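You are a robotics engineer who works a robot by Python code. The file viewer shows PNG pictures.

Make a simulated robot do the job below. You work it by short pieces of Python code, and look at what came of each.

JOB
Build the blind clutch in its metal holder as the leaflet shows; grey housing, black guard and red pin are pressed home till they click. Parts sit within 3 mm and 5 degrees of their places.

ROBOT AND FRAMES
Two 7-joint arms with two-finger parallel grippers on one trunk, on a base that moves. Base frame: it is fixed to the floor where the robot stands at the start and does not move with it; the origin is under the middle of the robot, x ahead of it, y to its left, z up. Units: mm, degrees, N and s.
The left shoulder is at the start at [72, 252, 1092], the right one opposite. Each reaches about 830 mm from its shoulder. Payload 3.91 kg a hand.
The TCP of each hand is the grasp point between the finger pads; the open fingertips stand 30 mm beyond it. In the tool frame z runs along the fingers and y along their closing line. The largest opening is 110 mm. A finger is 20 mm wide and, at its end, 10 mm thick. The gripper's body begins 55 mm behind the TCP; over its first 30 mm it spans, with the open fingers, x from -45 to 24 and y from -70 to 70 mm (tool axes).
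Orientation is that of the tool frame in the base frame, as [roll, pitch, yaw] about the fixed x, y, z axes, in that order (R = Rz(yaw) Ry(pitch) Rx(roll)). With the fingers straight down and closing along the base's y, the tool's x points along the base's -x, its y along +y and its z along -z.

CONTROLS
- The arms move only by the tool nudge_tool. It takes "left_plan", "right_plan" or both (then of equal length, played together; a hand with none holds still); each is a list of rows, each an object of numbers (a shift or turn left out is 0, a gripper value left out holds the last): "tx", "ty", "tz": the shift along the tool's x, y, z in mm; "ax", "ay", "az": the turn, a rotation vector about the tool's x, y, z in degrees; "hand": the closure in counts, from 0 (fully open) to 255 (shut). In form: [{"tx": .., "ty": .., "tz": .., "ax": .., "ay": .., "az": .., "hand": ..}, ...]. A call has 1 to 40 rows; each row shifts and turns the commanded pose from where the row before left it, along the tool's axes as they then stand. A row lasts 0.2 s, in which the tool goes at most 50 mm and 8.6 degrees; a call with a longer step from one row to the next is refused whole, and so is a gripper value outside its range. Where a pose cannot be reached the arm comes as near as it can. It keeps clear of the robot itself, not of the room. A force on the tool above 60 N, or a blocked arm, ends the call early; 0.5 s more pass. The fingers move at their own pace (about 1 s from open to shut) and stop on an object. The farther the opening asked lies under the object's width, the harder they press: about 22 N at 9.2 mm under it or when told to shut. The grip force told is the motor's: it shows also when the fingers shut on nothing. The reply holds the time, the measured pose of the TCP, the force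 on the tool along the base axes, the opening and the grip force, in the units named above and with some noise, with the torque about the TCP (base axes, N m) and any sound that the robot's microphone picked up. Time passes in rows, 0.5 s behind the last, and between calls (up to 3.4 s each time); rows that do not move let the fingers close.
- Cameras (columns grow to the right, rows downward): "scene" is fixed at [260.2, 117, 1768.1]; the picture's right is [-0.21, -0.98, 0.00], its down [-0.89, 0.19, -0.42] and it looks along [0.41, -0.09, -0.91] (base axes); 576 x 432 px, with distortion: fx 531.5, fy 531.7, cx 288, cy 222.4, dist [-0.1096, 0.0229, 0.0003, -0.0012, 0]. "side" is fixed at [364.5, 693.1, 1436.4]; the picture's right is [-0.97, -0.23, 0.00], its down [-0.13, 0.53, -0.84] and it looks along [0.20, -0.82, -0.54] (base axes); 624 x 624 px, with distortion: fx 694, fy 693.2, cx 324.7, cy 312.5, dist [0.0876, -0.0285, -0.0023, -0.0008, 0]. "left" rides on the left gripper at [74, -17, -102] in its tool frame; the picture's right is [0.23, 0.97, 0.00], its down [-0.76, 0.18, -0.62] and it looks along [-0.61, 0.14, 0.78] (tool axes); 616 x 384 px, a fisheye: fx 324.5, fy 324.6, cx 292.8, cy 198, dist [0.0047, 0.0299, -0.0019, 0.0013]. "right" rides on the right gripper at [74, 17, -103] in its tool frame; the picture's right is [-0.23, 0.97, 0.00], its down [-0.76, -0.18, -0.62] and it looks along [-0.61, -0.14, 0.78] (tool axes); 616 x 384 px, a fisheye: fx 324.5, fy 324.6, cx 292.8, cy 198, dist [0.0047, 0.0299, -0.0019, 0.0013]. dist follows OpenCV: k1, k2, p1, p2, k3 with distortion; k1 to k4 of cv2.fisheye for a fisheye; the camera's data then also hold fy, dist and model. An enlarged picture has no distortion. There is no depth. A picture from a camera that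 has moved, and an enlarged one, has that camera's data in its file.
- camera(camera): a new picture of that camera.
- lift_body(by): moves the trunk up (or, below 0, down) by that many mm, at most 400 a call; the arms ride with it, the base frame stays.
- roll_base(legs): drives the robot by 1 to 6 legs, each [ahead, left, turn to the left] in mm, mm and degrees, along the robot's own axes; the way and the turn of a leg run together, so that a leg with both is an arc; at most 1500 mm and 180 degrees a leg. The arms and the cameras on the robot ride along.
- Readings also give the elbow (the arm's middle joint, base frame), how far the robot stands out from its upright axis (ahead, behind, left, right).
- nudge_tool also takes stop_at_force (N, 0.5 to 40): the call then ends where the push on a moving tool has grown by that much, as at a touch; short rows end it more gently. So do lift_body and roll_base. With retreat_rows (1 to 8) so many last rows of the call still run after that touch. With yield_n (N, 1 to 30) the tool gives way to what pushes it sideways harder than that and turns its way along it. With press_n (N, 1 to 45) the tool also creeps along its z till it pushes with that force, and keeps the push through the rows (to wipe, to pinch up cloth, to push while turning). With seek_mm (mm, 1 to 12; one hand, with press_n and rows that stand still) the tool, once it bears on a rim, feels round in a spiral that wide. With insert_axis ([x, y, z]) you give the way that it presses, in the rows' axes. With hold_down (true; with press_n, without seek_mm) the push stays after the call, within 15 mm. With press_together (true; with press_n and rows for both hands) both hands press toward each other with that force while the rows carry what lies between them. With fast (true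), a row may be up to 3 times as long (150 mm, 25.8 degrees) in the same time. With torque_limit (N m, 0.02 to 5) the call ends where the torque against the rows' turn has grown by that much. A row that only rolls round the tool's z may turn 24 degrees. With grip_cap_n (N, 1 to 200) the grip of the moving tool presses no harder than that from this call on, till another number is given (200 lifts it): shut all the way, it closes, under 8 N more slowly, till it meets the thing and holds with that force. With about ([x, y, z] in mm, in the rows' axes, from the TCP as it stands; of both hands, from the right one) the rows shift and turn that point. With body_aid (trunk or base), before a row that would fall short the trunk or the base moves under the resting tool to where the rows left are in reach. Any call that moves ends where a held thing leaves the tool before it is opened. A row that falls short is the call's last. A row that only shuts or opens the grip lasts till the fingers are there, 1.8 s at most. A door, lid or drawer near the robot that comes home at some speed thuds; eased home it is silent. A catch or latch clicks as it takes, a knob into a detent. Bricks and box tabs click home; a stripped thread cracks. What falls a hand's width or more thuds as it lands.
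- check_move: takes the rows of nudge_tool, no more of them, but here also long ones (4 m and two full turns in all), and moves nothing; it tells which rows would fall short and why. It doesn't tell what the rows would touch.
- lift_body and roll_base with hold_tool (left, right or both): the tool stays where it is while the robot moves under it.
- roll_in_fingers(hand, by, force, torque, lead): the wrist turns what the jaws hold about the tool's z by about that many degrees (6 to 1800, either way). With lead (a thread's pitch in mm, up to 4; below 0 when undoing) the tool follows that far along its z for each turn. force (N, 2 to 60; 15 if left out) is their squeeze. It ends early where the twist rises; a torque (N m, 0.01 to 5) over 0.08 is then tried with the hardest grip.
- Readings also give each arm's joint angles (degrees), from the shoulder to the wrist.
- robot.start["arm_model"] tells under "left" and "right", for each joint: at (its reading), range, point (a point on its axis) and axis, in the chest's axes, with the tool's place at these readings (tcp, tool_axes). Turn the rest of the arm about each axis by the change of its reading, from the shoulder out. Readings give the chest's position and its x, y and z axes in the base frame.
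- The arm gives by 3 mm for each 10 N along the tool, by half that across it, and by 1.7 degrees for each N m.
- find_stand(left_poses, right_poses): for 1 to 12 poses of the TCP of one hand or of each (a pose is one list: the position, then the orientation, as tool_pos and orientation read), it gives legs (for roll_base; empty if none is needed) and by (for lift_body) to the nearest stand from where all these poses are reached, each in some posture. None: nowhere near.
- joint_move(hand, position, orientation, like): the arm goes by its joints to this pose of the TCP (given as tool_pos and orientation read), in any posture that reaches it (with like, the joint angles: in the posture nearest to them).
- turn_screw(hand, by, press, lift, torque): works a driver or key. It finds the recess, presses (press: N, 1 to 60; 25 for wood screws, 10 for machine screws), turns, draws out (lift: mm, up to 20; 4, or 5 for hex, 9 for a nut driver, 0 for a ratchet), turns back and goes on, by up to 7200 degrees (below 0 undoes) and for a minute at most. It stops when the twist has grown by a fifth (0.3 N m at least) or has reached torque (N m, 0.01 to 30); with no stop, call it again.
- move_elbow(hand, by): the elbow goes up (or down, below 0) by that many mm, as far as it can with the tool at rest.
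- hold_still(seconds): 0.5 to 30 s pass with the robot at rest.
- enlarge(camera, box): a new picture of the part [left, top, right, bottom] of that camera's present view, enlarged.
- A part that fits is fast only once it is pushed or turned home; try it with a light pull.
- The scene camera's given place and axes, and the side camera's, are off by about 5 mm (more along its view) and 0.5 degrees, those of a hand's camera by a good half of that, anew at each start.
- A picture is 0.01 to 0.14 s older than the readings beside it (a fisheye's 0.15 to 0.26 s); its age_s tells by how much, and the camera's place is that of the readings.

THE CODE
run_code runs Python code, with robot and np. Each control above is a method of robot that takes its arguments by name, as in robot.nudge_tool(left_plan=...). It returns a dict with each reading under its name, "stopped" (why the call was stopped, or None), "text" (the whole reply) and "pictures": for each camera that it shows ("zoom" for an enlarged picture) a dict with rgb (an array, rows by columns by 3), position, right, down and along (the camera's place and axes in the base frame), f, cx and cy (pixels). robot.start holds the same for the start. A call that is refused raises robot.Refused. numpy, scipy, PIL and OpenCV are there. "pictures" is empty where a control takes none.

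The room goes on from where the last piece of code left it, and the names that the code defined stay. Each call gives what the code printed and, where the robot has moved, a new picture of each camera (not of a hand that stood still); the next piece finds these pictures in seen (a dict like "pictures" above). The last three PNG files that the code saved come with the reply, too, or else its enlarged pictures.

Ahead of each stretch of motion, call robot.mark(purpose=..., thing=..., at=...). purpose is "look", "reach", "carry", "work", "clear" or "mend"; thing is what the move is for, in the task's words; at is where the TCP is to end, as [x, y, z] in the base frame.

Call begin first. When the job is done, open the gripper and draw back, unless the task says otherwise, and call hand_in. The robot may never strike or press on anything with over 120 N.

Request:
begin()

```text
The code runs in /workdir/runs/start0.
clock: 0.0
left_tool_pos: [433.6, 160.1, 1197.2]
left_orientation: [-180.0, 0.0, -179.9]
left_ft_force: [-0.5, -0.9, -0.3]
left_wrist_torque: [0.02, 0.0, -0.02]
left_gripper_width: 110.2
left_grasp_force: 0.1
left_joint angles: [149.7, 33.3, -76.4, 95.5, -60.0, 115.2, -107.8]
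left_elbow: [324.4, 409.6, 1243.1]
right_tool_pos: [187.9, -203.3, 701.8]
right_orientation: [177.1, 44.8, -171.4]
right_ft_force: [0.0, 1.3, 0.8]
right_wrist_torque: [-0.02, -0.02, -0.01]
right_gripper_width: 109.7
right_grasp_force: 0.1
right_joint angles: [-38.6, 7.7, -8.3, 143.8, -3.5, -29.9, 0.6]
right_elbow: [-224.5, -293.7, 944.8]
trunk travel left (down, up): [-357.0, 158.0]
robot x, y, heading: [1.0, -1.2, 0.0]
stands out: [480.0, 305.0, 483.0, 349.0]
chest position: [55.5, -0.4, 1102.8]
chest axes: [[0.8633, 0.0, -0.5046], [0.0, 1.0, 0.0], [0.5046, 0.0, 0.8633]]
at 0 s; pictures: scene, right, left, side
```

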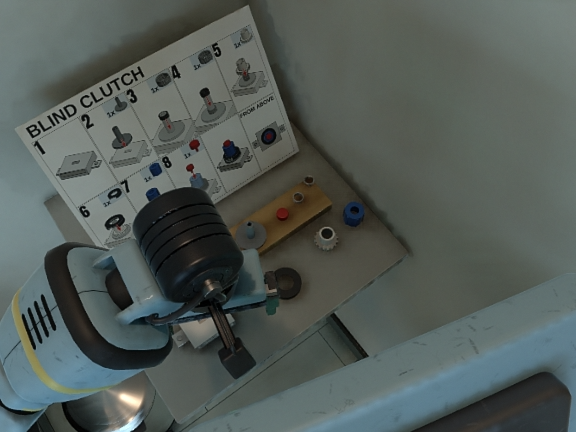

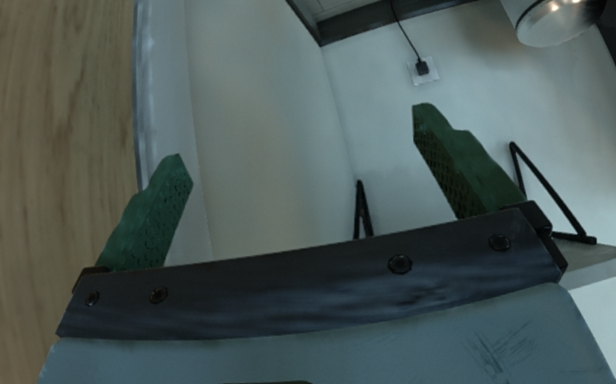

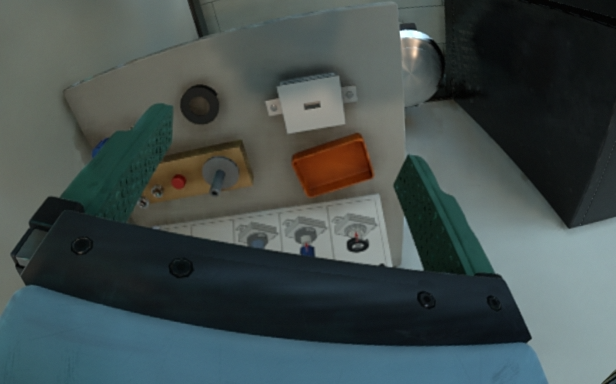

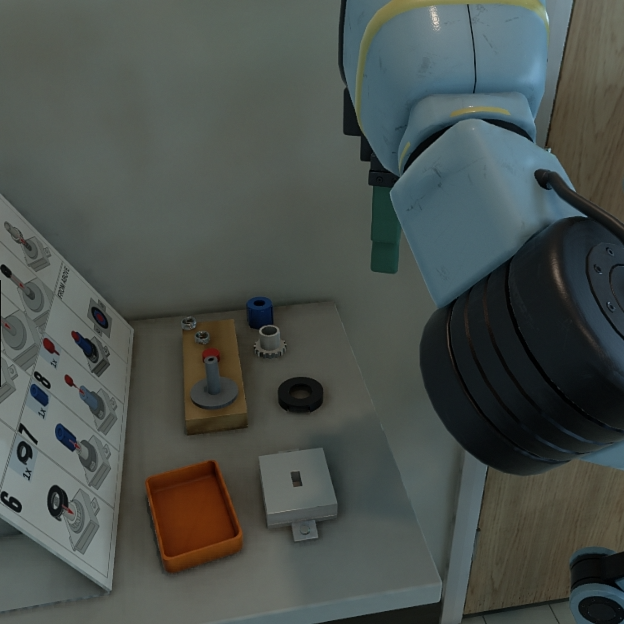

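```python
from PIL import Image
import cv2
print(robot.start.keys())
def sv(p,name):
    Image.fromarray(p['rgb']).save(name)
r=robot.enlarge(camera="scene",box=[10,0,310,260]); p=r['pictures']['zoom']; print(p['rgb'].shape, {k:v for k,v in p.items() if k!='rgb'}); sv(p,'a.png')
r=robot.enlarge(camera="scene",box=[15,70,165,200]); sv(r['pictures']['zoom'],'b.png')
r=robot.enlarge(camera="scene",box=[140,15,290,145]); sv(r['pictures']['zoom'],'c.png')
print(r['text'])
```

```text
dict_keys(['stopped', 'text', 'clock', 'left_tool_pos', 'left_orientation', 'left_ft_force', 'left_wrist_torque', 'left_gripper_width', 'left_grasp_force', 'left_joint angles', 'left_elbow', 'right_tool_pos', 'right_orientation', 'right_ft_force', 'right_wrist_torque', 'right_gripper_width', 'right_grasp_force', 'right_joint angles', 'right_elbow', 'trunk travel left (down, up)', 'robot x, y, heading', 'stands out', 'chest position', 'chest axes', 'pictures', 'arm_model'])
(435, 576, 3) {'position': array([ 260.2,  117. , 1768.1]), 'right': array([-0.2143, -0.9768,  0.    ]), 'down': array([-0.8856,  0.1943, -0.4219]), 'along': array([ 0.4121, -0.0904, -0.9066]), 'f': 849.8, 'cx': 499.3, 'cy': 373.3, 'age_s': 0.053}
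3.22 times; it has an f, cx and cy of its own
at 0 s; pictures: a.png, b.png, c.png
```

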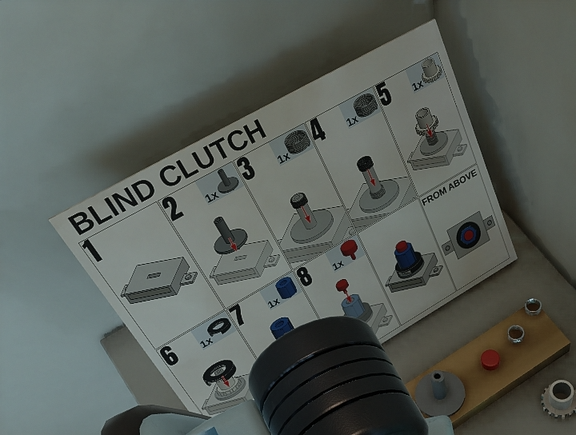

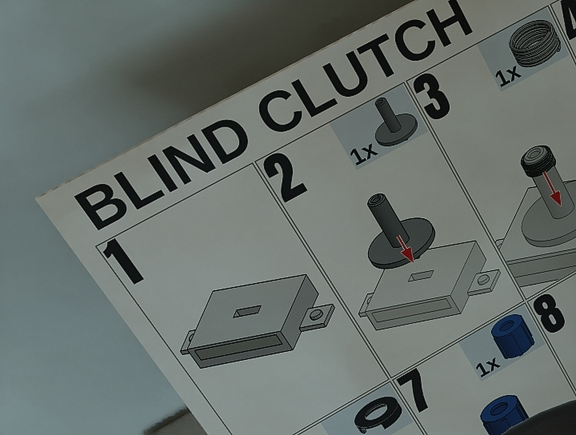

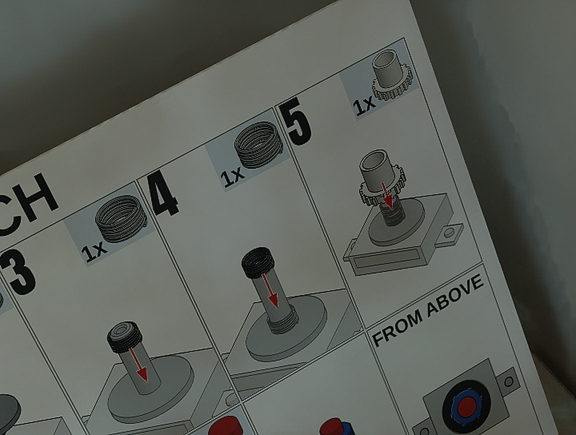

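```python
def zoom(cam,box,name=None,gain=1.0,scale=1.0):
    r=robot.enlarge(camera=cam,box=box); p=r['pictures']['zoom']
    if name:
        im=np.clip(p['rgb'].astype(float)*gain,0,255).astype(np.uint8)
        if scale!=1: im=cv2.resize(im,None,fx=scale,fy=scale,interpolation=cv2.INTER_CUBIC)
        Image.fromarray(im).save(name)
    return p
def mosaic(ims,name,cols=2,gain=1.0):
    h=max(i.shape[0] for i in ims); w=max(i.shape[1] for i in ims)
    rows=(len(ims)+cols-1)//cols
    M=np.zeros((rows*h,cols*w,3),np.uint8)
    for k,i in enumerate(ims):
        M[(k//cols)*h:(k//cols)*h+i.shape[0],(k%cols)*w:(k%cols)*w+i.shape[1]]=np.clip(i.astype(float)*gain,0,255)
    Image.fromarray(M).save(name)
bs=[[80,95,170,180],[125,70,215,160],[170,45,260,135],[205,20,295,110]]
mosaic([zoom("scene",b)['rgb'] for b in bs],'a.png',gain=1.6)
bs=[[75,175,165,255],[120,145,210,220],[160,125,240,205],[205,100,295,185]]
mosaic([zoom("scene",b)['rgb'] for b in bs],'b.png',gain=1.6)
bs=[[0,430,130,560],[0,375,130,505],[10,325,130,445],[30,265,150,385]]
mosaic([np.rot90(zoom("side",b)['rgb'],-1) for b in bs],'c.png',gain=1.6)
```

```text
at 0 s; pictures: a.png, b.png, c.png
```

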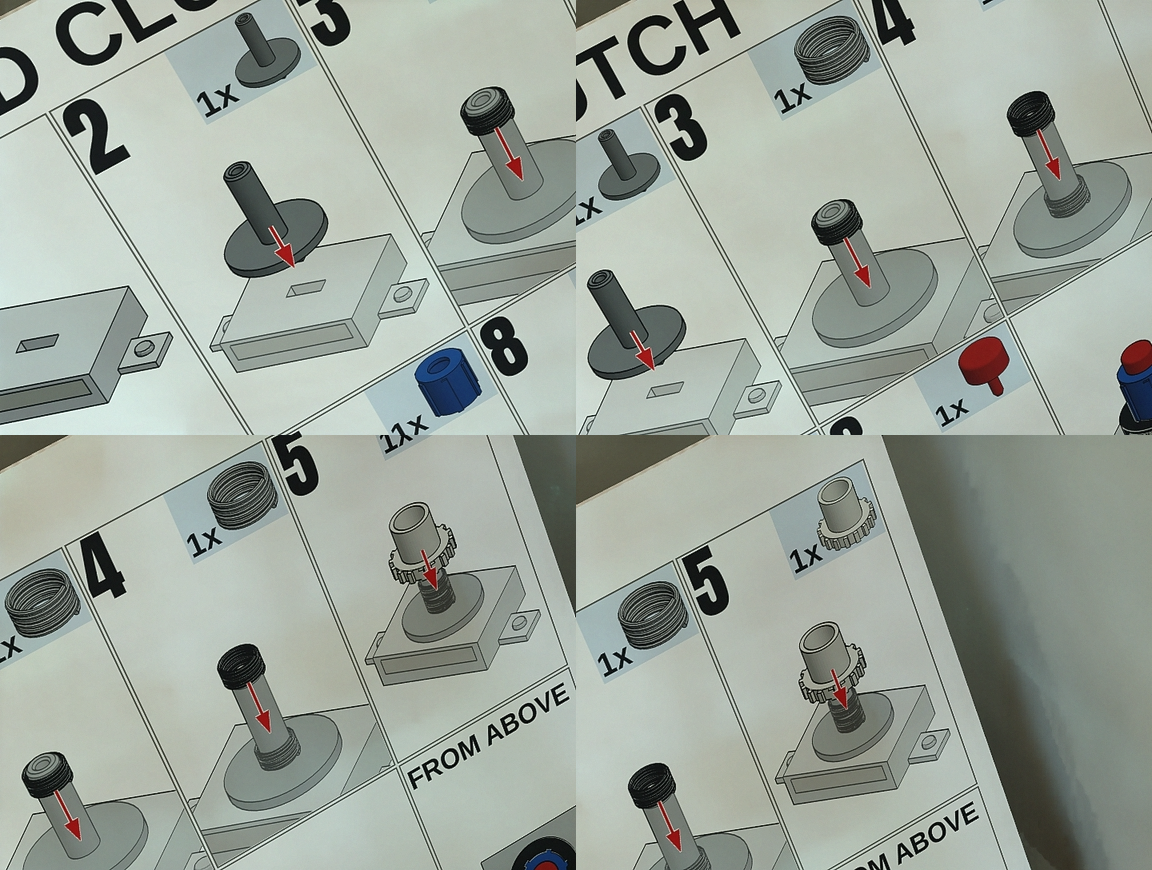

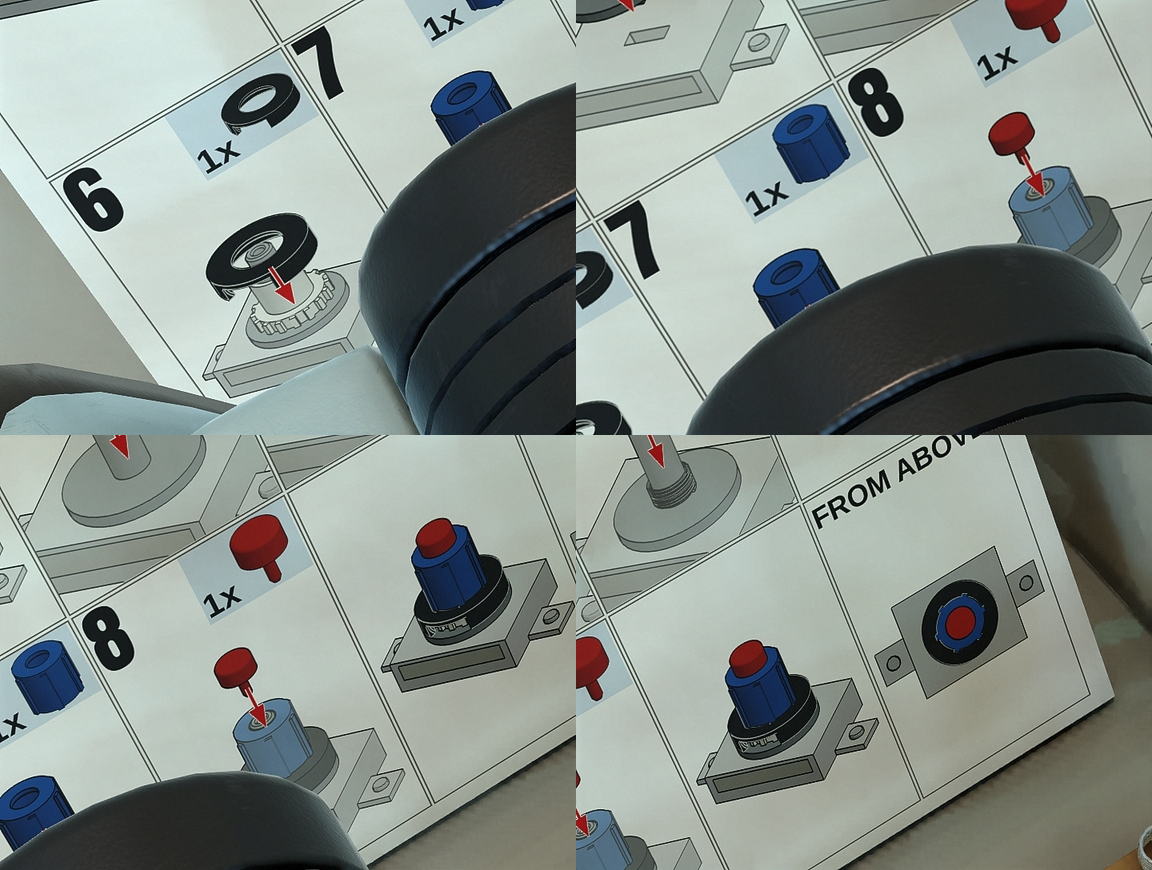

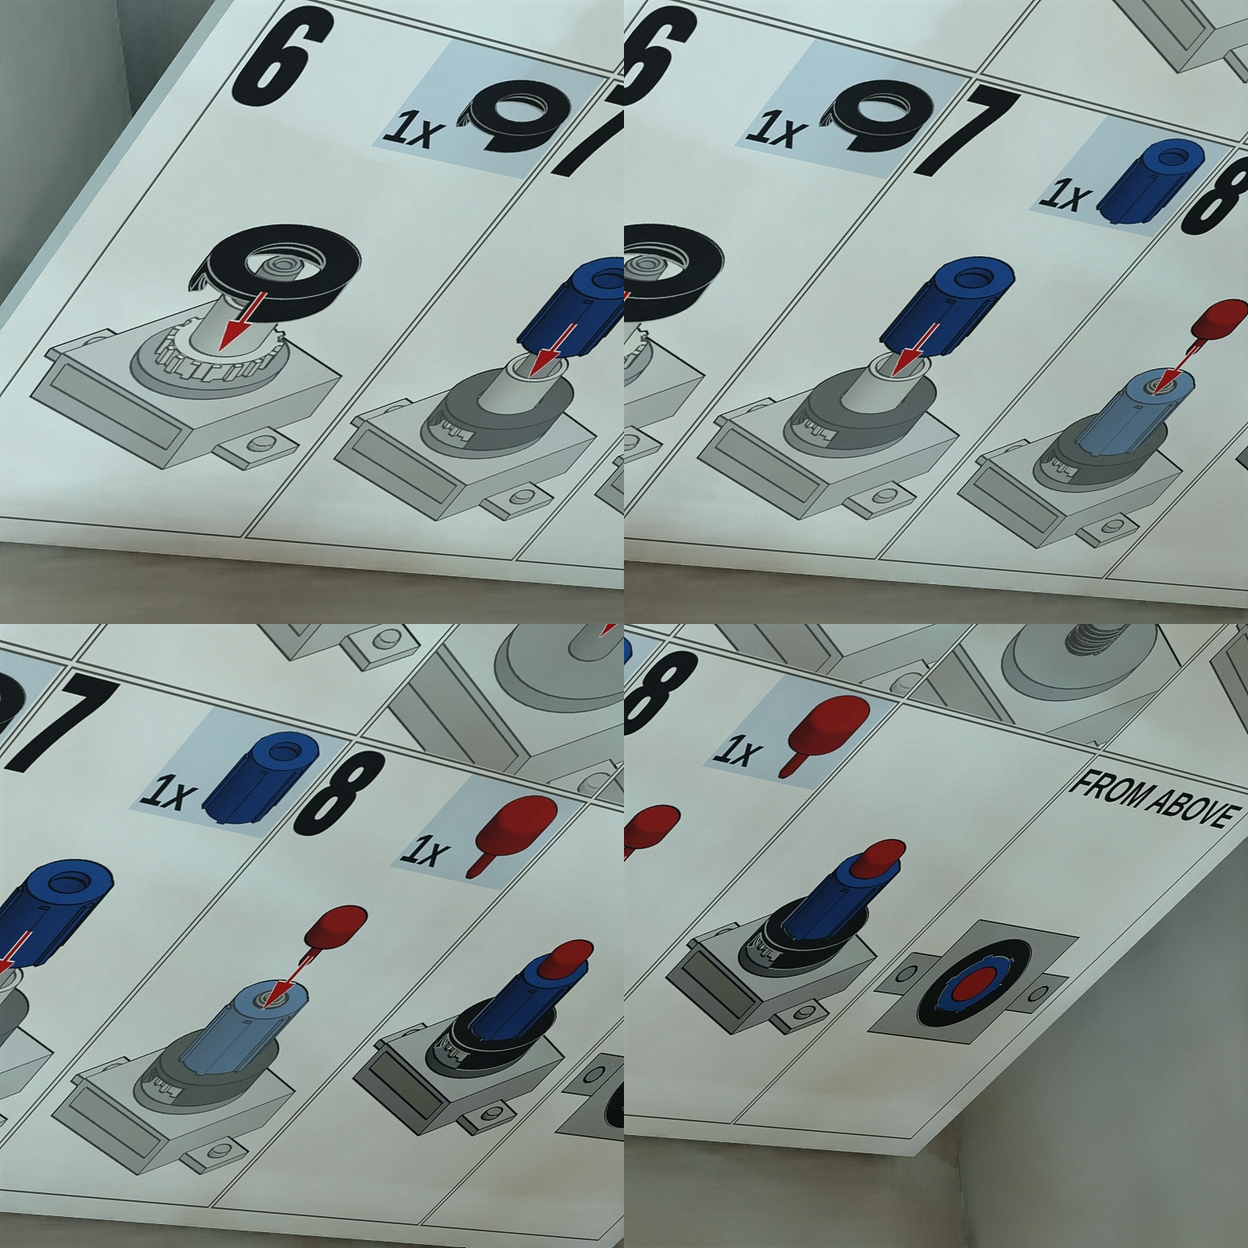

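```python
Z={}
Z['s_hold']=zoom("side",[245,435,355,545]); Z['s_hous']=zoom("side",[165,325,269,429]); Z['s_guard']=zoom("side",[250,345,354,449]); Z['s_gear']=zoom("side",[215,280,319,384])
mosaic([Z[k]['rgb'] for k in ['s_hold','s_hous','s_guard','s_gear']],'a.png',gain=1.6)
Z['l_hold']=zoom("left",[260,60,364,140]); Z['l_hous']=zoom("left",[160,135,264,215]); Z['l_guard']=zoom("left",[150,70,254,140]); Z['l_spr']=zoom("left",[110,155,214,225])
mosaic([Z[k]['rgb'] for k in ['l_hold','l_hous','l_guard','l_spr']],'b.png',gain=1.4)
Z['c_hous']=zoom("scene",[210,190,306,262]); Z['c_spr']=zoom("scene",[260,160,356,232]); Z['c_gear']=zoom("scene",[295,190,391,262]); Z['c_guard']=zoom("scene",[235,245,331,317])
mosaic([Z[k]['rgb'] for k in ['c_hous','c_spr','c_gear','c_guard']],'c.png',gain=1.8)
for k,p in Z.items(): print(k,p['rgb'].shape,p['f'],p['cx'],p['cy'],p['position'],p['along'])
```

```text
s_hold (624, 624, 3) 3947.9 451.8 -693.3 [ 364.5  693.1 1436.4] [ 0.1957 -0.8173 -0.5419]
s_hous (624, 624, 3) 4167.2 955.6 -75.3 [ 364.5  693.1 1436.4] [ 0.1957 -0.8173 -0.5419]
s_guard (624, 624, 3) 4167.2 448.2 -195.2 [ 364.5  693.1 1436.4] [ 0.1957 -0.8173 -0.5419]
s_gear (624, 624, 3) 4160.7 657.1 194.9 [ 364.5  693.1 1436.4] [ 0.1957 -0.8173 -0.5419]
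l_hold (616, 616, 3) 1786.0 192.1 879.5 [ 360.5  143.6 1299.9] [ 0.6074  0.1432 -0.7814]
l_hous (616, 616, 3) 1760.9 772.4 442.4 [ 360.5  143.6 1299.9] [ 0.6074  0.1432 -0.7814]
l_guard (616, 616, 3) 1643.4 815.5 822.1 [ 360.5  143.6 1299.9] [ 0.6074  0.1432 -0.7814]
l_spr (616, 616, 3) 1601.3 1012.2 352.5 [ 360.5  143.6 1299.9] [ 0.6074  0.1432 -0.7814]
c_hous (435, 576, 3) 3181.5 467.9 196.0 [ 260.2  117.  1768.1] [ 0.4121 -0.0904 -0.9066]
c_spr (435, 576, 3) 3178.6 167.5 376.1 [ 260.2  117.  1768.1] [ 0.4121 -0.0904 -0.9066]
c_gear (435, 576, 3) 3170.1 -42.0 195.7 [ 260.2  117.  1768.1] [ 0.4121 -0.0904 -0.9066]
c_guard (435, 576, 3) 3175.8 317.7 -133.8 [ 260.2  117.  1768.1] [ 0.4121 -0.0904 -0.9066]
at 0 s; pictures: a.png, b.png, c.png
```

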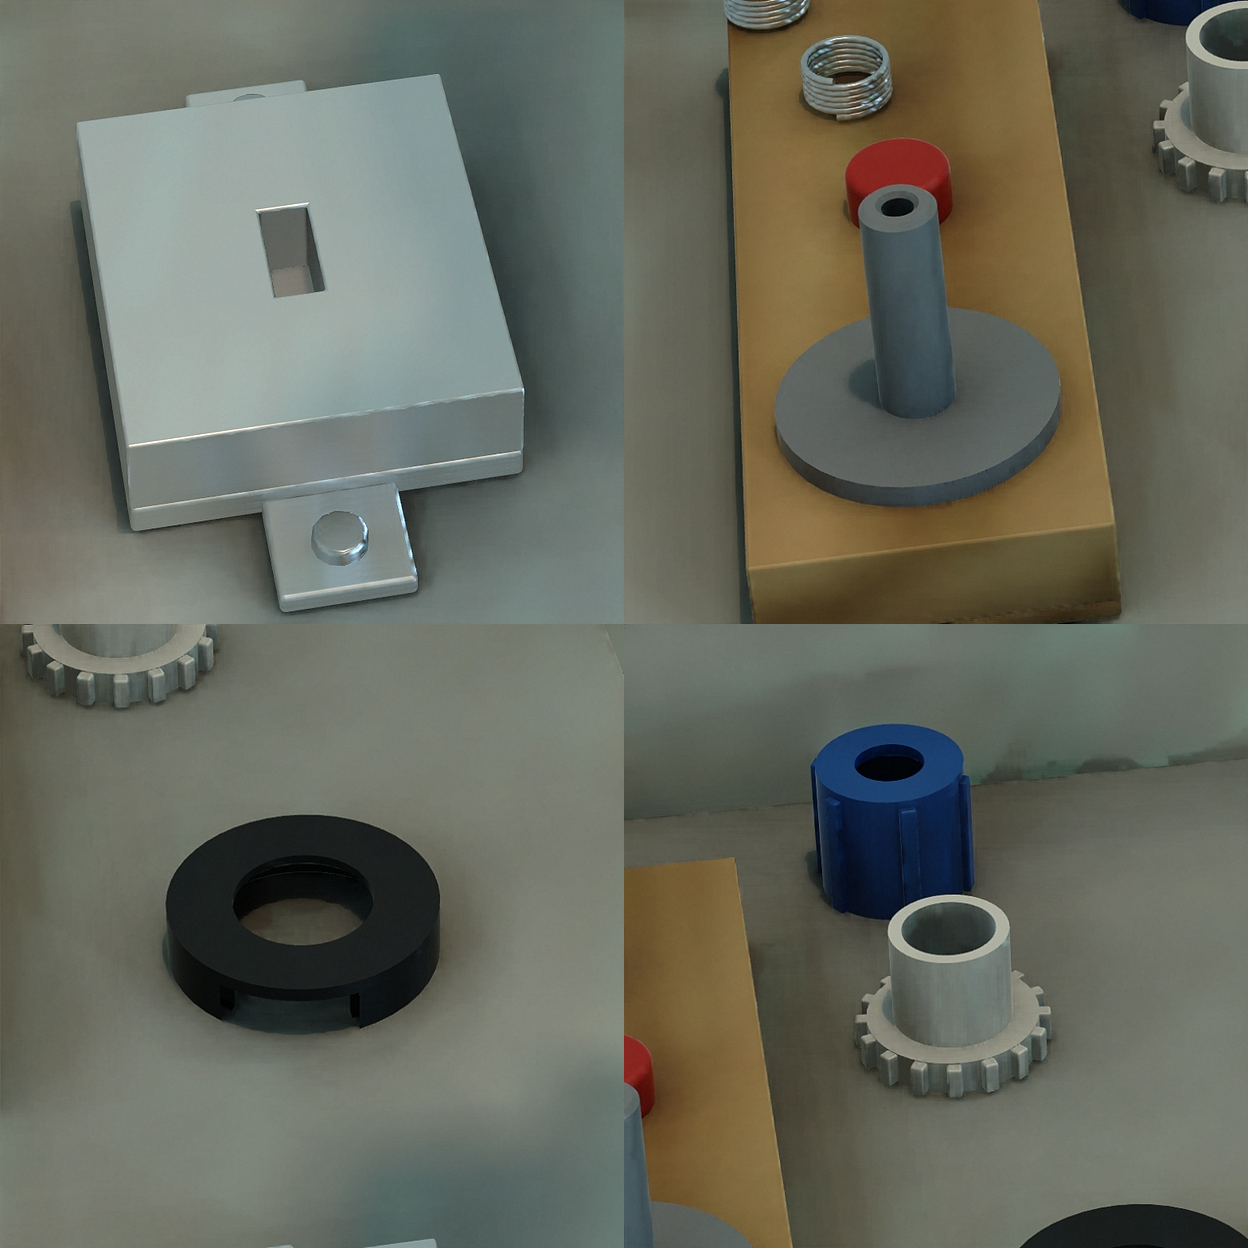

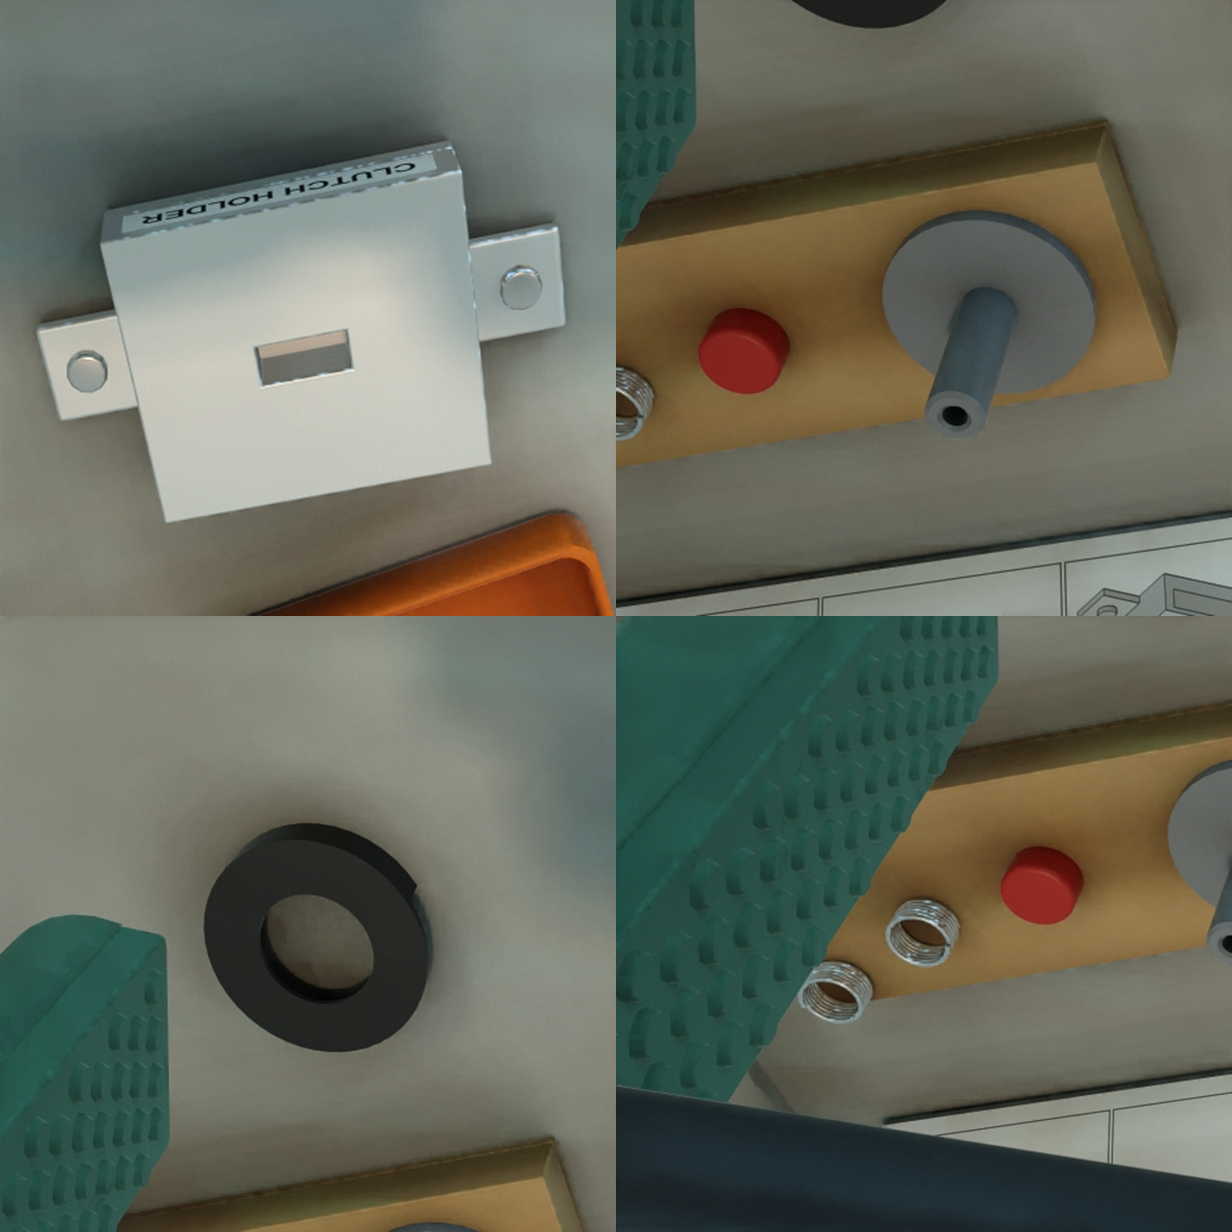

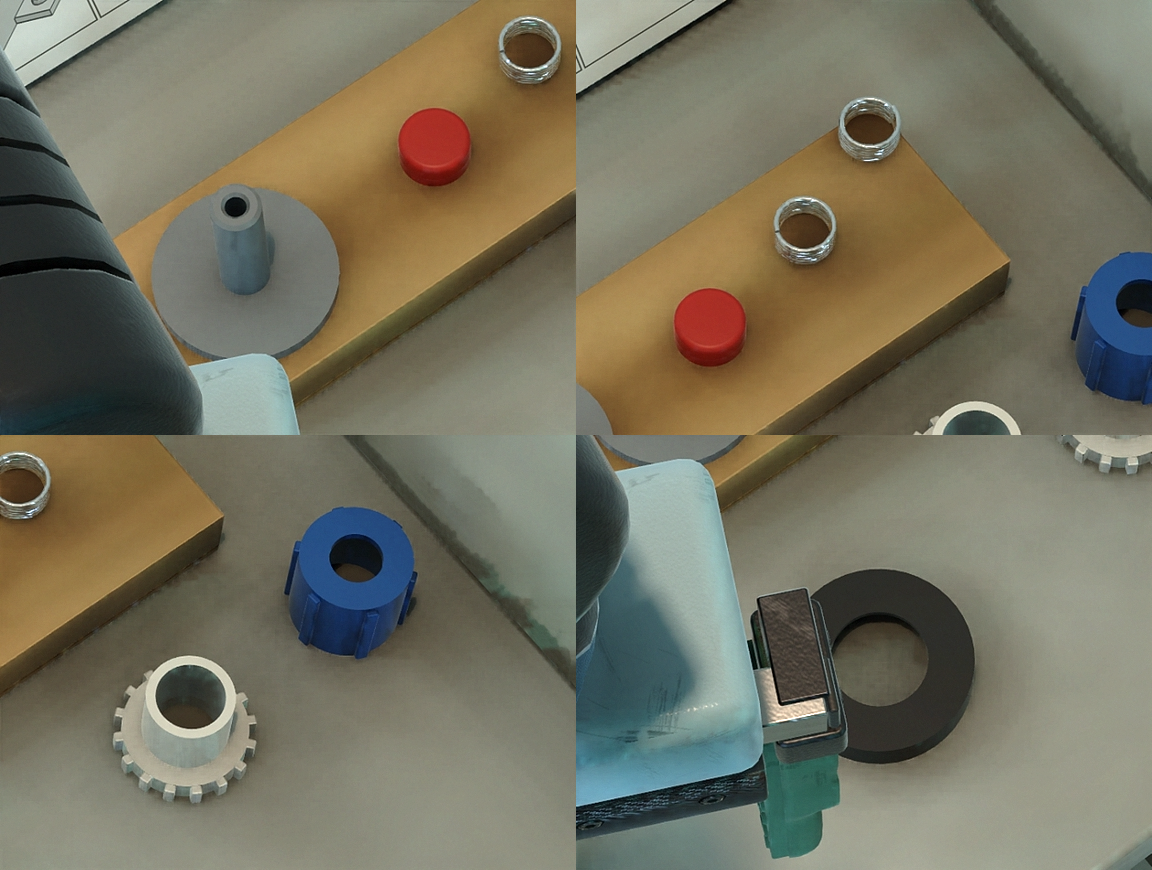

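```python
from scipy.spatial.transform import Rotation as Rot
from scipy.optimize import least_squares
np.set_printoptions(precision=2,suppress=True,linewidth=160)
def ray(p,u,v):
    d=np.array(p['right'])*(u-p['cx'])/p['f']+np.array(p['down'])*(v-p['cy'])/p['f']+np.array(p['along'])
    return np.array(p['position'],float),d/np.linalg.norm(d)
def proj(p,X):
    X=np.atleast_2d(X)-p['position']
    z=X@p['along']
    return np.stack([p['cx']+p['f']*(X@p['right'])/z,p['cy']+p['f']*(X@p['down'])/z],-1)
def tri(*obs):
    A=np.zeros((3,3));b=np.zeros(3);rs=[]
    for p,u,v in obs:
        o,d=ray(p,u,v);M=np.eye(3)-np.outer(d,d);A+=M;b+=M@o;rs.append((o,M))
    X=np.linalg.solve(A,b)
    return X,np.array([np.linalg.norm(M@(X-o)) for o,M in rs])
def onz(p,u,v,z):
    o,d=ray(p,u,v);return o+d*(z-o[2])/d[2]
print('post top',tri((Z['s_hous'],897.5-624,207.5),(Z['l_hous'],955-616,415),(Z['c_hous'],235,207)))
print('post top sc',tri((Z['s_hous'],897.5-624,207.5),(Z['c_hous'],235,207)))
print('pin top',tri((Z['s_hous'],898-624,168),(Z['l_hous'],740-616,361),(Z['c_hous'],434,139)))
print('spring1 top',tri((Z['s_hous'],845-624,59),(Z['l_spr'],919-616,941-616),(Z['c_hous'],530,43)))
print('guard top',tri((Z['s_guard'],303,900-624),(Z['l_guard'],316,946-616),(Z['c_guard'],877-576,659-435)))
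print('gear top',tri((Z['s_gear'],949-624,928-624),(Z['c_gear'],190,696-435)))
print('blue top',tri((Z['s_gear'],889-624,762-624),(Z['c_gear'],356,558-435)))
for n,a,b in [('FL',(523,389),(462,170)),('FR',(440,74),(101,244)),('BR',(78,123),(166,521)),('BL',(128,446),(491,463)),('sFL',(326,291),(349,329)),('sFR',(309,203),(255,346)),('sBR',(257,210),(262,386)),('sBL',(274,297),(354,370))]:
    print(n,tri((Z['s_hold'],*a),(Z['l_hold'],*b)))
print(robot.start['arm_model'])
```

```text
post top (array([639.74, 101.01, 959.59]), array([0.53, 0.85, 1.27]))
post top sc (array([639.6 , 100.82, 958.94]), array([0.85, 0.85]))
pin top (array([667.63,  38.59, 919.62]), array([0.62, 0.71, 1.31]))
spring1 top (array([693.2 ,   3.77, 919.75]), array([0.88, 0.85, 1.7 ]))
guard top (array([546.63,  58.67, 897.55]), array([0.18, 0.75, 0.65]))
gear top (array([612.62, -29.86, 916.75]), array([0.62, 0.62]))
blue top (array([645.15, -88.87, 919.23]), array([1.07, 1.07]))
FL (array([463.66, 227.7 , 905.66]), array([0.49, 0.49]))
FR (array([496.35, 155.5 , 905.9 ]), array([0.88, 0.88]))
BR (array([558.98, 184.14, 905.92]), array([0.49, 0.49]))
BL (array([526.55, 256.04, 905.98]), array([0.4, 0.4]))
sFL (array([502.78, 213.94, 905.92]), array([0.45, 0.45]))
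sFR (array([511.33, 194.17, 906.23]), array([0.49, 0.49]))
sBR (array([520.14, 198.12, 906.31]), array([0.53, 0.53]))
sBL (array([511.51, 217.72, 906.27]), array([0.61, 0.61]))
{'left': {'at': [149.67, 33.29, -76.37, 95.48, -60.01, 115.16, -107.83], 'range': [[-66.0, 170.0], [-23.0, 147.0], [-147.0, 147.0], [2.0, 144.0], [-164.0, 164.0], [-115.0, 115.0], [-172.0, 172.0]], 'point': [[20.0, 182.0, 0.0], [20.0, 252.0, 0.0], [62.1, 306.8, 72.0], [162.5, 410.3, 257.5], [177.7, 339.7, 330.6], [183.0, 159.8, 436.7], [210.8, 159.8, 389.3]], 'axis': [[0.0, -1.0, 0.0], [-0.8632, 0.0, 0.5049], [-0.4221, -0.5488, -0.7216], [0.9042, -0.197, -0.3791], [-0.0253, 0.8611, -0.5078], [0.8213, 0.3075, 0.4805], [-0.5051, 0.0004, 0.8631]], 'slides': [False, False, False, False, False, False, False], 'tcp': [279.0, 159.7, 272.7], 'tool_axes': [[-0.8631, -0.0015, -0.5051], [-0.0011, 1.0, -0.0011], [0.5051, -0.0004, -0.8631]]}, 'right': {'at': [-38.61, 7.71, -8.27, 143.81, -3.51, -29.92, 0.57], 'range': [[-66.0, 170.0], [-23.0, 147.0], [-147.0, 147.0], [2.0, 144.0], [-164.0, 164.0], [-115.0, 115.0], [-172.0, 172.0]], 'point': [[20.0, -182.0, 0.0], [20.0, -252.0, 0.0], [-41.7, -265.4, -77.3], [-163.0, -292.4, -276.7], [-62.2, -272.4, -281.0], [135.9, -232.2, -228.5], [188.3, -223.7, -243.0]], 'axis': [[0.0, -1.0, 0.0], [-0.7814, 0.0, 0.624], [-0.6184, -0.1341, -0.7743], [0.1952, -0.9807, 0.014], [0.9486, 0.1924, 0.2514], [0.1795, -0.981, 0.0733], [0.9522, 0.1546, -0.2634]], 'slides': [False, False, False, False, False, False, False], 'tcp': [316.8, -202.8, -278.5], 'tool_axes': [[-0.2489, -0.1072, -0.9626], [-0.177, 0.9821, -0.0636], [0.9522, 0.1546, -0.2634]]}}
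at 0 s; pictures: none, as the robot has not moved
```

```python
from scipy.ndimage import map_coordinates, gaussian_filter
def circ(c,r,ang,R=None):
    a=np.radians(ang); P=np.stack([r*np.cos(a),r*np.sin(a),0*a],-1)
    if R is not None: P=P@R.T
    return P+np.array(c)
def edgepts(p,c,r,ang,w=5,R=None,sig=0.8,thr=2.0):
    im=gaussian_filter(p['rgb'].astype(float),(sig,sig,0))
    ang=np.array(ang,float)
    q=proj(p,circ(c,r,ang,R)); t=proj(p,circ(c,r,ang+0.5,R))-q; t/=np.linalg.norm(t,axis=1)[:,None]; n=np.stack([t[:,1],-t[:,0]],-1)
    s=np.arange(-w,w+.01,.25); out=[]
    for qi,ni in zip(q,n):
        pts=qi+s[:,None]*ni
        if pts.min()<1 or pts[:,0].max()>im.shape[1]-2 or pts[:,1].max()>im.shape[0]-2: continue
        v=np.stack([map_coordinates(im[...,k],[pts[:,1],pts[:,0]],order=1) for k in range(3)],-1)
        g=np.linalg.norm(v[4:]-v[:-4],axis=1); i=g.argmax()
        if g[i]>thr and 0<i<len(g)-1: out.append(pts[i+2])
    return np.array(out)
def fit2d(P):
    A=np.c_[2*P[:,:2],np.ones(len(P))];b=(P[:,:2]**2).sum(1);s=np.linalg.lstsq(A,b,rcond=None)[0]
    x0=[s[0],s[1],np.sqrt(s[2]+s[0]**2+s[1]**2)]
    f=lambda x:np.linalg.norm(P[:,:2]-x[:2],axis=1)-x[2]
    o=least_squares(f,x0,loss='cauchy',f_scale=0.12);return o.x,np.median(abs(f(o.x)))
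def fitc(p,uv,z,r,ang=None,w=6):
    ang=np.arange(0,360,5.) if ang is None else ang
    c=onz(p,*uv,z)
    for ww in (w,max(3,w*.6),2.5):
        E=edgepts(p,c,r,ang,ww); P=np.array([onz(p,*e,z) for e in E]); x,res=fit2d(P); c=np.array([x[0],x[1],z]); r=x[2]
    return c,r,res,proj(p,c)[0]
def over(p,circs=(),lines=(),gain=1.5,s=1):
    im=np.clip(p['rgb'].astype(float)*gain,0,255).astype(np.uint8)
    im=cv2.resize(im,None,fx=s,fy=s,interpolation=cv2.INTER_CUBIC).copy()
    for cc in circs:
        c,r=cc[:2]; R=cc[2] if len(cc)>2 else None
        for q in proj(p,circ(c,r,np.arange(0,360,6.),R)): cv2.circle(im,tuple(np.round(((q+.5)*s-.5)*16).astype(int)),12,(255,255,0),-1,cv2.LINE_AA,4)
    for L in lines:
        q=np.round(((proj(p,np.array(L))+.5)*s-.5)*16).astype(np.int32); cv2.polylines(im,[q],False,(255,0,255),1,cv2.LINE_AA,4)
    return im
def multi(name,z,r,obs,w=6):
    oo=[]
    for k,uv in obs:
        c,rr,res,q=fitc(Z[k],uv,z,r,w=w); print('  ',name,k,c,'r %.2f res %.2f'%(rr,res)); oo.append((Z[k],*q))
    X=tri(*oo); print(name,X); OBS[name]=oo; return X[0]
OBS={}
multi('post',959.5,7.3,[('s_hous',(274,208)),('l_hous',(339,415)),('c_hous',(235,207))],4)
multi('posthole',958.5,3.1,[('s_hous',(274,208)),('l_hous',(339,415)),('c_hous',(235,207))],3)
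multi('disc',914,28,[('s_hous',(293,397)),('l_hous',(373,307)),('c_hous',(245,272))])
multi('pin',919.6,11,[('s_hous',(274,168)),('l_hous',(124,361)),('c_hous',(434,139))],4)
multi('guard',897.5,28,[('s_guard',(303,276)),('l_guard',(316,330)),('c_guard',(301,224))])
multi('guardhole',897.5,14.5,[('s_guard',(303,276)),('l_guard',(316,330)),('c_guard',(301,224))])
multi('gear',916.7,13.5,[('s_gear',(325,304)),('c_gear',(190,261))],4)
multi('gearhole',916.7,10.5,[('s_gear',(325,304)),('c_gear',(190,261))],4)
multi('blue',919.2,17.5,[('s_gear',(265,138)),('c_gear',(356,123))],4)
multi('bluehole',919.2,8,[('s_gear',(265,138)),('c_gear',(356,123))],4)
multi('spr1',919.7,9.5,[('s_hous',(221,59)),('l_spr',(303,325)),('c_hous',(530,43))],3)
```

```text
post s_hous [640.26 101.31 959.5 ] r 7.55 res 0.06
   post l_hous [640.8  100.87 959.5 ] r 7.38 res 0.06
   post c_hous [638.46 100.7  959.5 ] r 7.36 res 0.05
post (array([639.89, 100.94, 959.37]), array([0.53, 0.8 , 1.24]))
   posthole s_hous [640.99  99.79 958.5 ] r 3.07 res 0.07
   posthole l_hous [641.91 100.73 958.5 ] r 3.09 res 0.04
   posthole c_hous [638.99 100.7  958.5 ] r 3.08 res 0.05
posthole (array([639.88, 100.97, 959.65]), array([0.54, 0.85, 1.29]))
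   disc s_hous [640.27 101.42 914.  ] r 27.85 res 0.04
   disc l_hous [640.94 101.05 914.  ] r 27.71 res 0.04
   disc c_hous [638.53 100.88 914.  ] r 27.49 res 0.05
disc (array([639.93, 101.12, 913.93]), array([0.47, 0.87, 1.25]))
   pin s_hous [668.63  38.84 919.6 ] r 10.58 res 0.13
   pin l_hous [668.8   38.35 919.6 ] r 10.60 res 0.10
   pin c_hous [666.1   38.29 919.6 ] r 10.56 res 0.06
pin (array([667.96,  38.47, 919.37]), array([0.83, 0.82, 1.57]))
   guard s_guard [546.83  58.63 897.5 ] r 27.82 res 0.05
   guard l_guard [548.15  58.01 897.5 ] r 27.73 res 0.05
   guard c_guard [546.25  58.7  897.5 ] r 27.45 res 0.06
guard (array([546.98,  58.53, 897.76]), array([0.29, 1.02, 0.78]))
   guardhole s_guard [546.85  58.62 897.5 ] r 14.37 res 0.04
   guardhole l_guard [548.17  58.   897.5 ] r 14.31 res 0.05
   guardhole c_guard [546.04  58.65 897.5 ] r 13.98 res 0.08
guardhole (array([546.93,  58.51, 897.73]), array([0.26, 1.09, 0.92]))
   gear s_gear [613.53 -30.22 916.7 ] r 13.45 res 0.04
   gear c_gear [611.9  -29.91 916.7 ] r 13.24 res 0.06
gear (array([612.76, -29.93, 916.65]), array([0.76, 0.76]))
   gearhole s_gear [613.48 -30.23 916.7 ] r 10.44 res 0.04
   gearhole c_gear [611.88 -29.92 916.7 ] r 10.31 res 0.04
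gearhole (array([612.73, -29.95, 916.65]), array([0.75, 0.75]))
   blue s_gear [646.37 -89.38 919.2 ] r 17.38 res 0.05
   blue c_gear [644.1  -88.87 919.2 ] r 17.12 res 0.06
blue (array([645.29, -88.94, 919.13]), array([1.03, 1.03]))
   bluehole s_gear [646.38 -89.44 919.2 ] r 8.17 res 0.04
   bluehole c_gear [644.1  -88.85 919.2 ] r 8.05 res 0.05
bluehole (array([645.27, -88.9 , 919.19]), array([1.04, 1.04]))
   spr1 s_hous [694.53   3.71 919.7 ] r 9.36 res 0.09
   spr1 l_spr [694.4    3.59 919.7 ] r 9.43 res 0.10
   spr1 c_hous [691.39   3.59 919.7 ] r 9.28 res 0.09
spr1 (array([693.39,   3.8 , 919.72]), array([1.08, 0.77, 1.79]))
at 0 s; pictures: none, as the robot has not moved
```

```python
def zfit(p,c,r,u,v):
    # height at which near side of a cylinder passes pixel
    o,d=ray(p,u,v); oc=o[:2]-np.array(c[:2]); a=d[:2]@d[:2]; b=2*oc@d[:2]; cc=oc@oc-r*r
    t=(-b-np.sqrt(b*b-4*a*cc))/(2*a); return (o+t*d)
print('disc bottom',zfit(Z['s_hous'],[640.27,101.42],27.85,920-624,505))
print('post bottom',zfit(Z['s_hous'],[640.27,101.42],7.5,919-624,418))
print('spring bottom',zfit(Z['s_hous'],[694.53,3.71],9.4,850-624,120))
print('pin bottom',zfit(Z['c_hous'],[666.1,38.29],10.56,434,186), zfit(Z['l_hous'],[668.8,38.35],10.6,752-616,308))
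print('guard bottom',zfit(Z['s_guard'],[546.83,58.63],27.82,361,1028-624),zfit(Z['s_guard'],[546.83,58.63],27.82,222,1021-624))
print('guard window top',zfit(Z['s_guard'],[546.83,58.63],27.82,300,1000-624))
print('gear bottom',zfit(Z['s_gear'],[613.5,-30.2],21.5,955-624,1097-624))
print('gear hub bottom',zfit(Z['s_gear'],[613.5,-30.2],13.45,955-624,1047-624))
print('blue bottom',zfit(Z['s_gear'],[646.37,-89.4],17.38,880-624,918-624))
print('block',tri((Z['s_hous'],748-624,568),(Z['l_hous'],1170-616,377)),tri((Z['s_hous'],1113-624,523),(Z['l_hous'],1096-616,161)),tri((Z['s_gear'],735-624,858-624),(Z['c_spr'],1009-576,261)))
print('block bottom',tri((Z['s_hous'],1120-624,614),(Z['l_hous'],1106-616,123)))
print('spring2',onz(Z['c_spr'],870-576,123,919.7),onz(Z['l_spr'],832-616,998-616,919.7))
Z['s_fing']=zoom("side",[335,170,439,280]);Z['l_fa']=zoom("left",[90,85,210,205]);Z['l_fb']=zoom("left",[370,140,490,260]);Z['s_spr']=zoom("side",[150,285,254,389])
mosaic([Z[k]['rgb'] for k in ['s_fing','l_fa','l_fb','s_spr']],'a.png',gain=1.6)
Z['l_all']=zoom("left",[10,0,560,384]);sv(Z['l_all'],'b.png')
Z['c_all']=zoom("scene",[100,150,400,400],'c.png',gain=1.6,scale=1.6)
```

```text
disc bottom [630.18 127.38 909.19]
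post bottom [637.29 108.3  914.01]
spring bottom [690.56  12.23 909.99]
pin bottom [655.79  40.57 909.65] [658.21  38.91 909.24]
guard bottom [529.18  80.13 884.93] [556.73  84.63 884.99]
guard window top [540.11  85.63 894.63]
gear bottom [606.94  -9.72 886.09]
gear hub bottom [609.01 -17.52 893.88]
blue bottom [644.68 -72.1  886.77]
block (array([655.58, 151.32, 908.78]), array([0.17, 0.17])) (array([592.96, 122.78, 908.45]), array([0.18, 0.18])) (array([671.95, -55.44, 909.6 ]), array([1.07, 1.07]))
block bottom (array([593.64, 122.81, 885.77]), array([0.97, 0.97]))
spring2 [720.93 -23.67 919.7 ] [723.36 -23.03 919.7 ]
at 0 s; pictures: a.png, b.png, c.png
```

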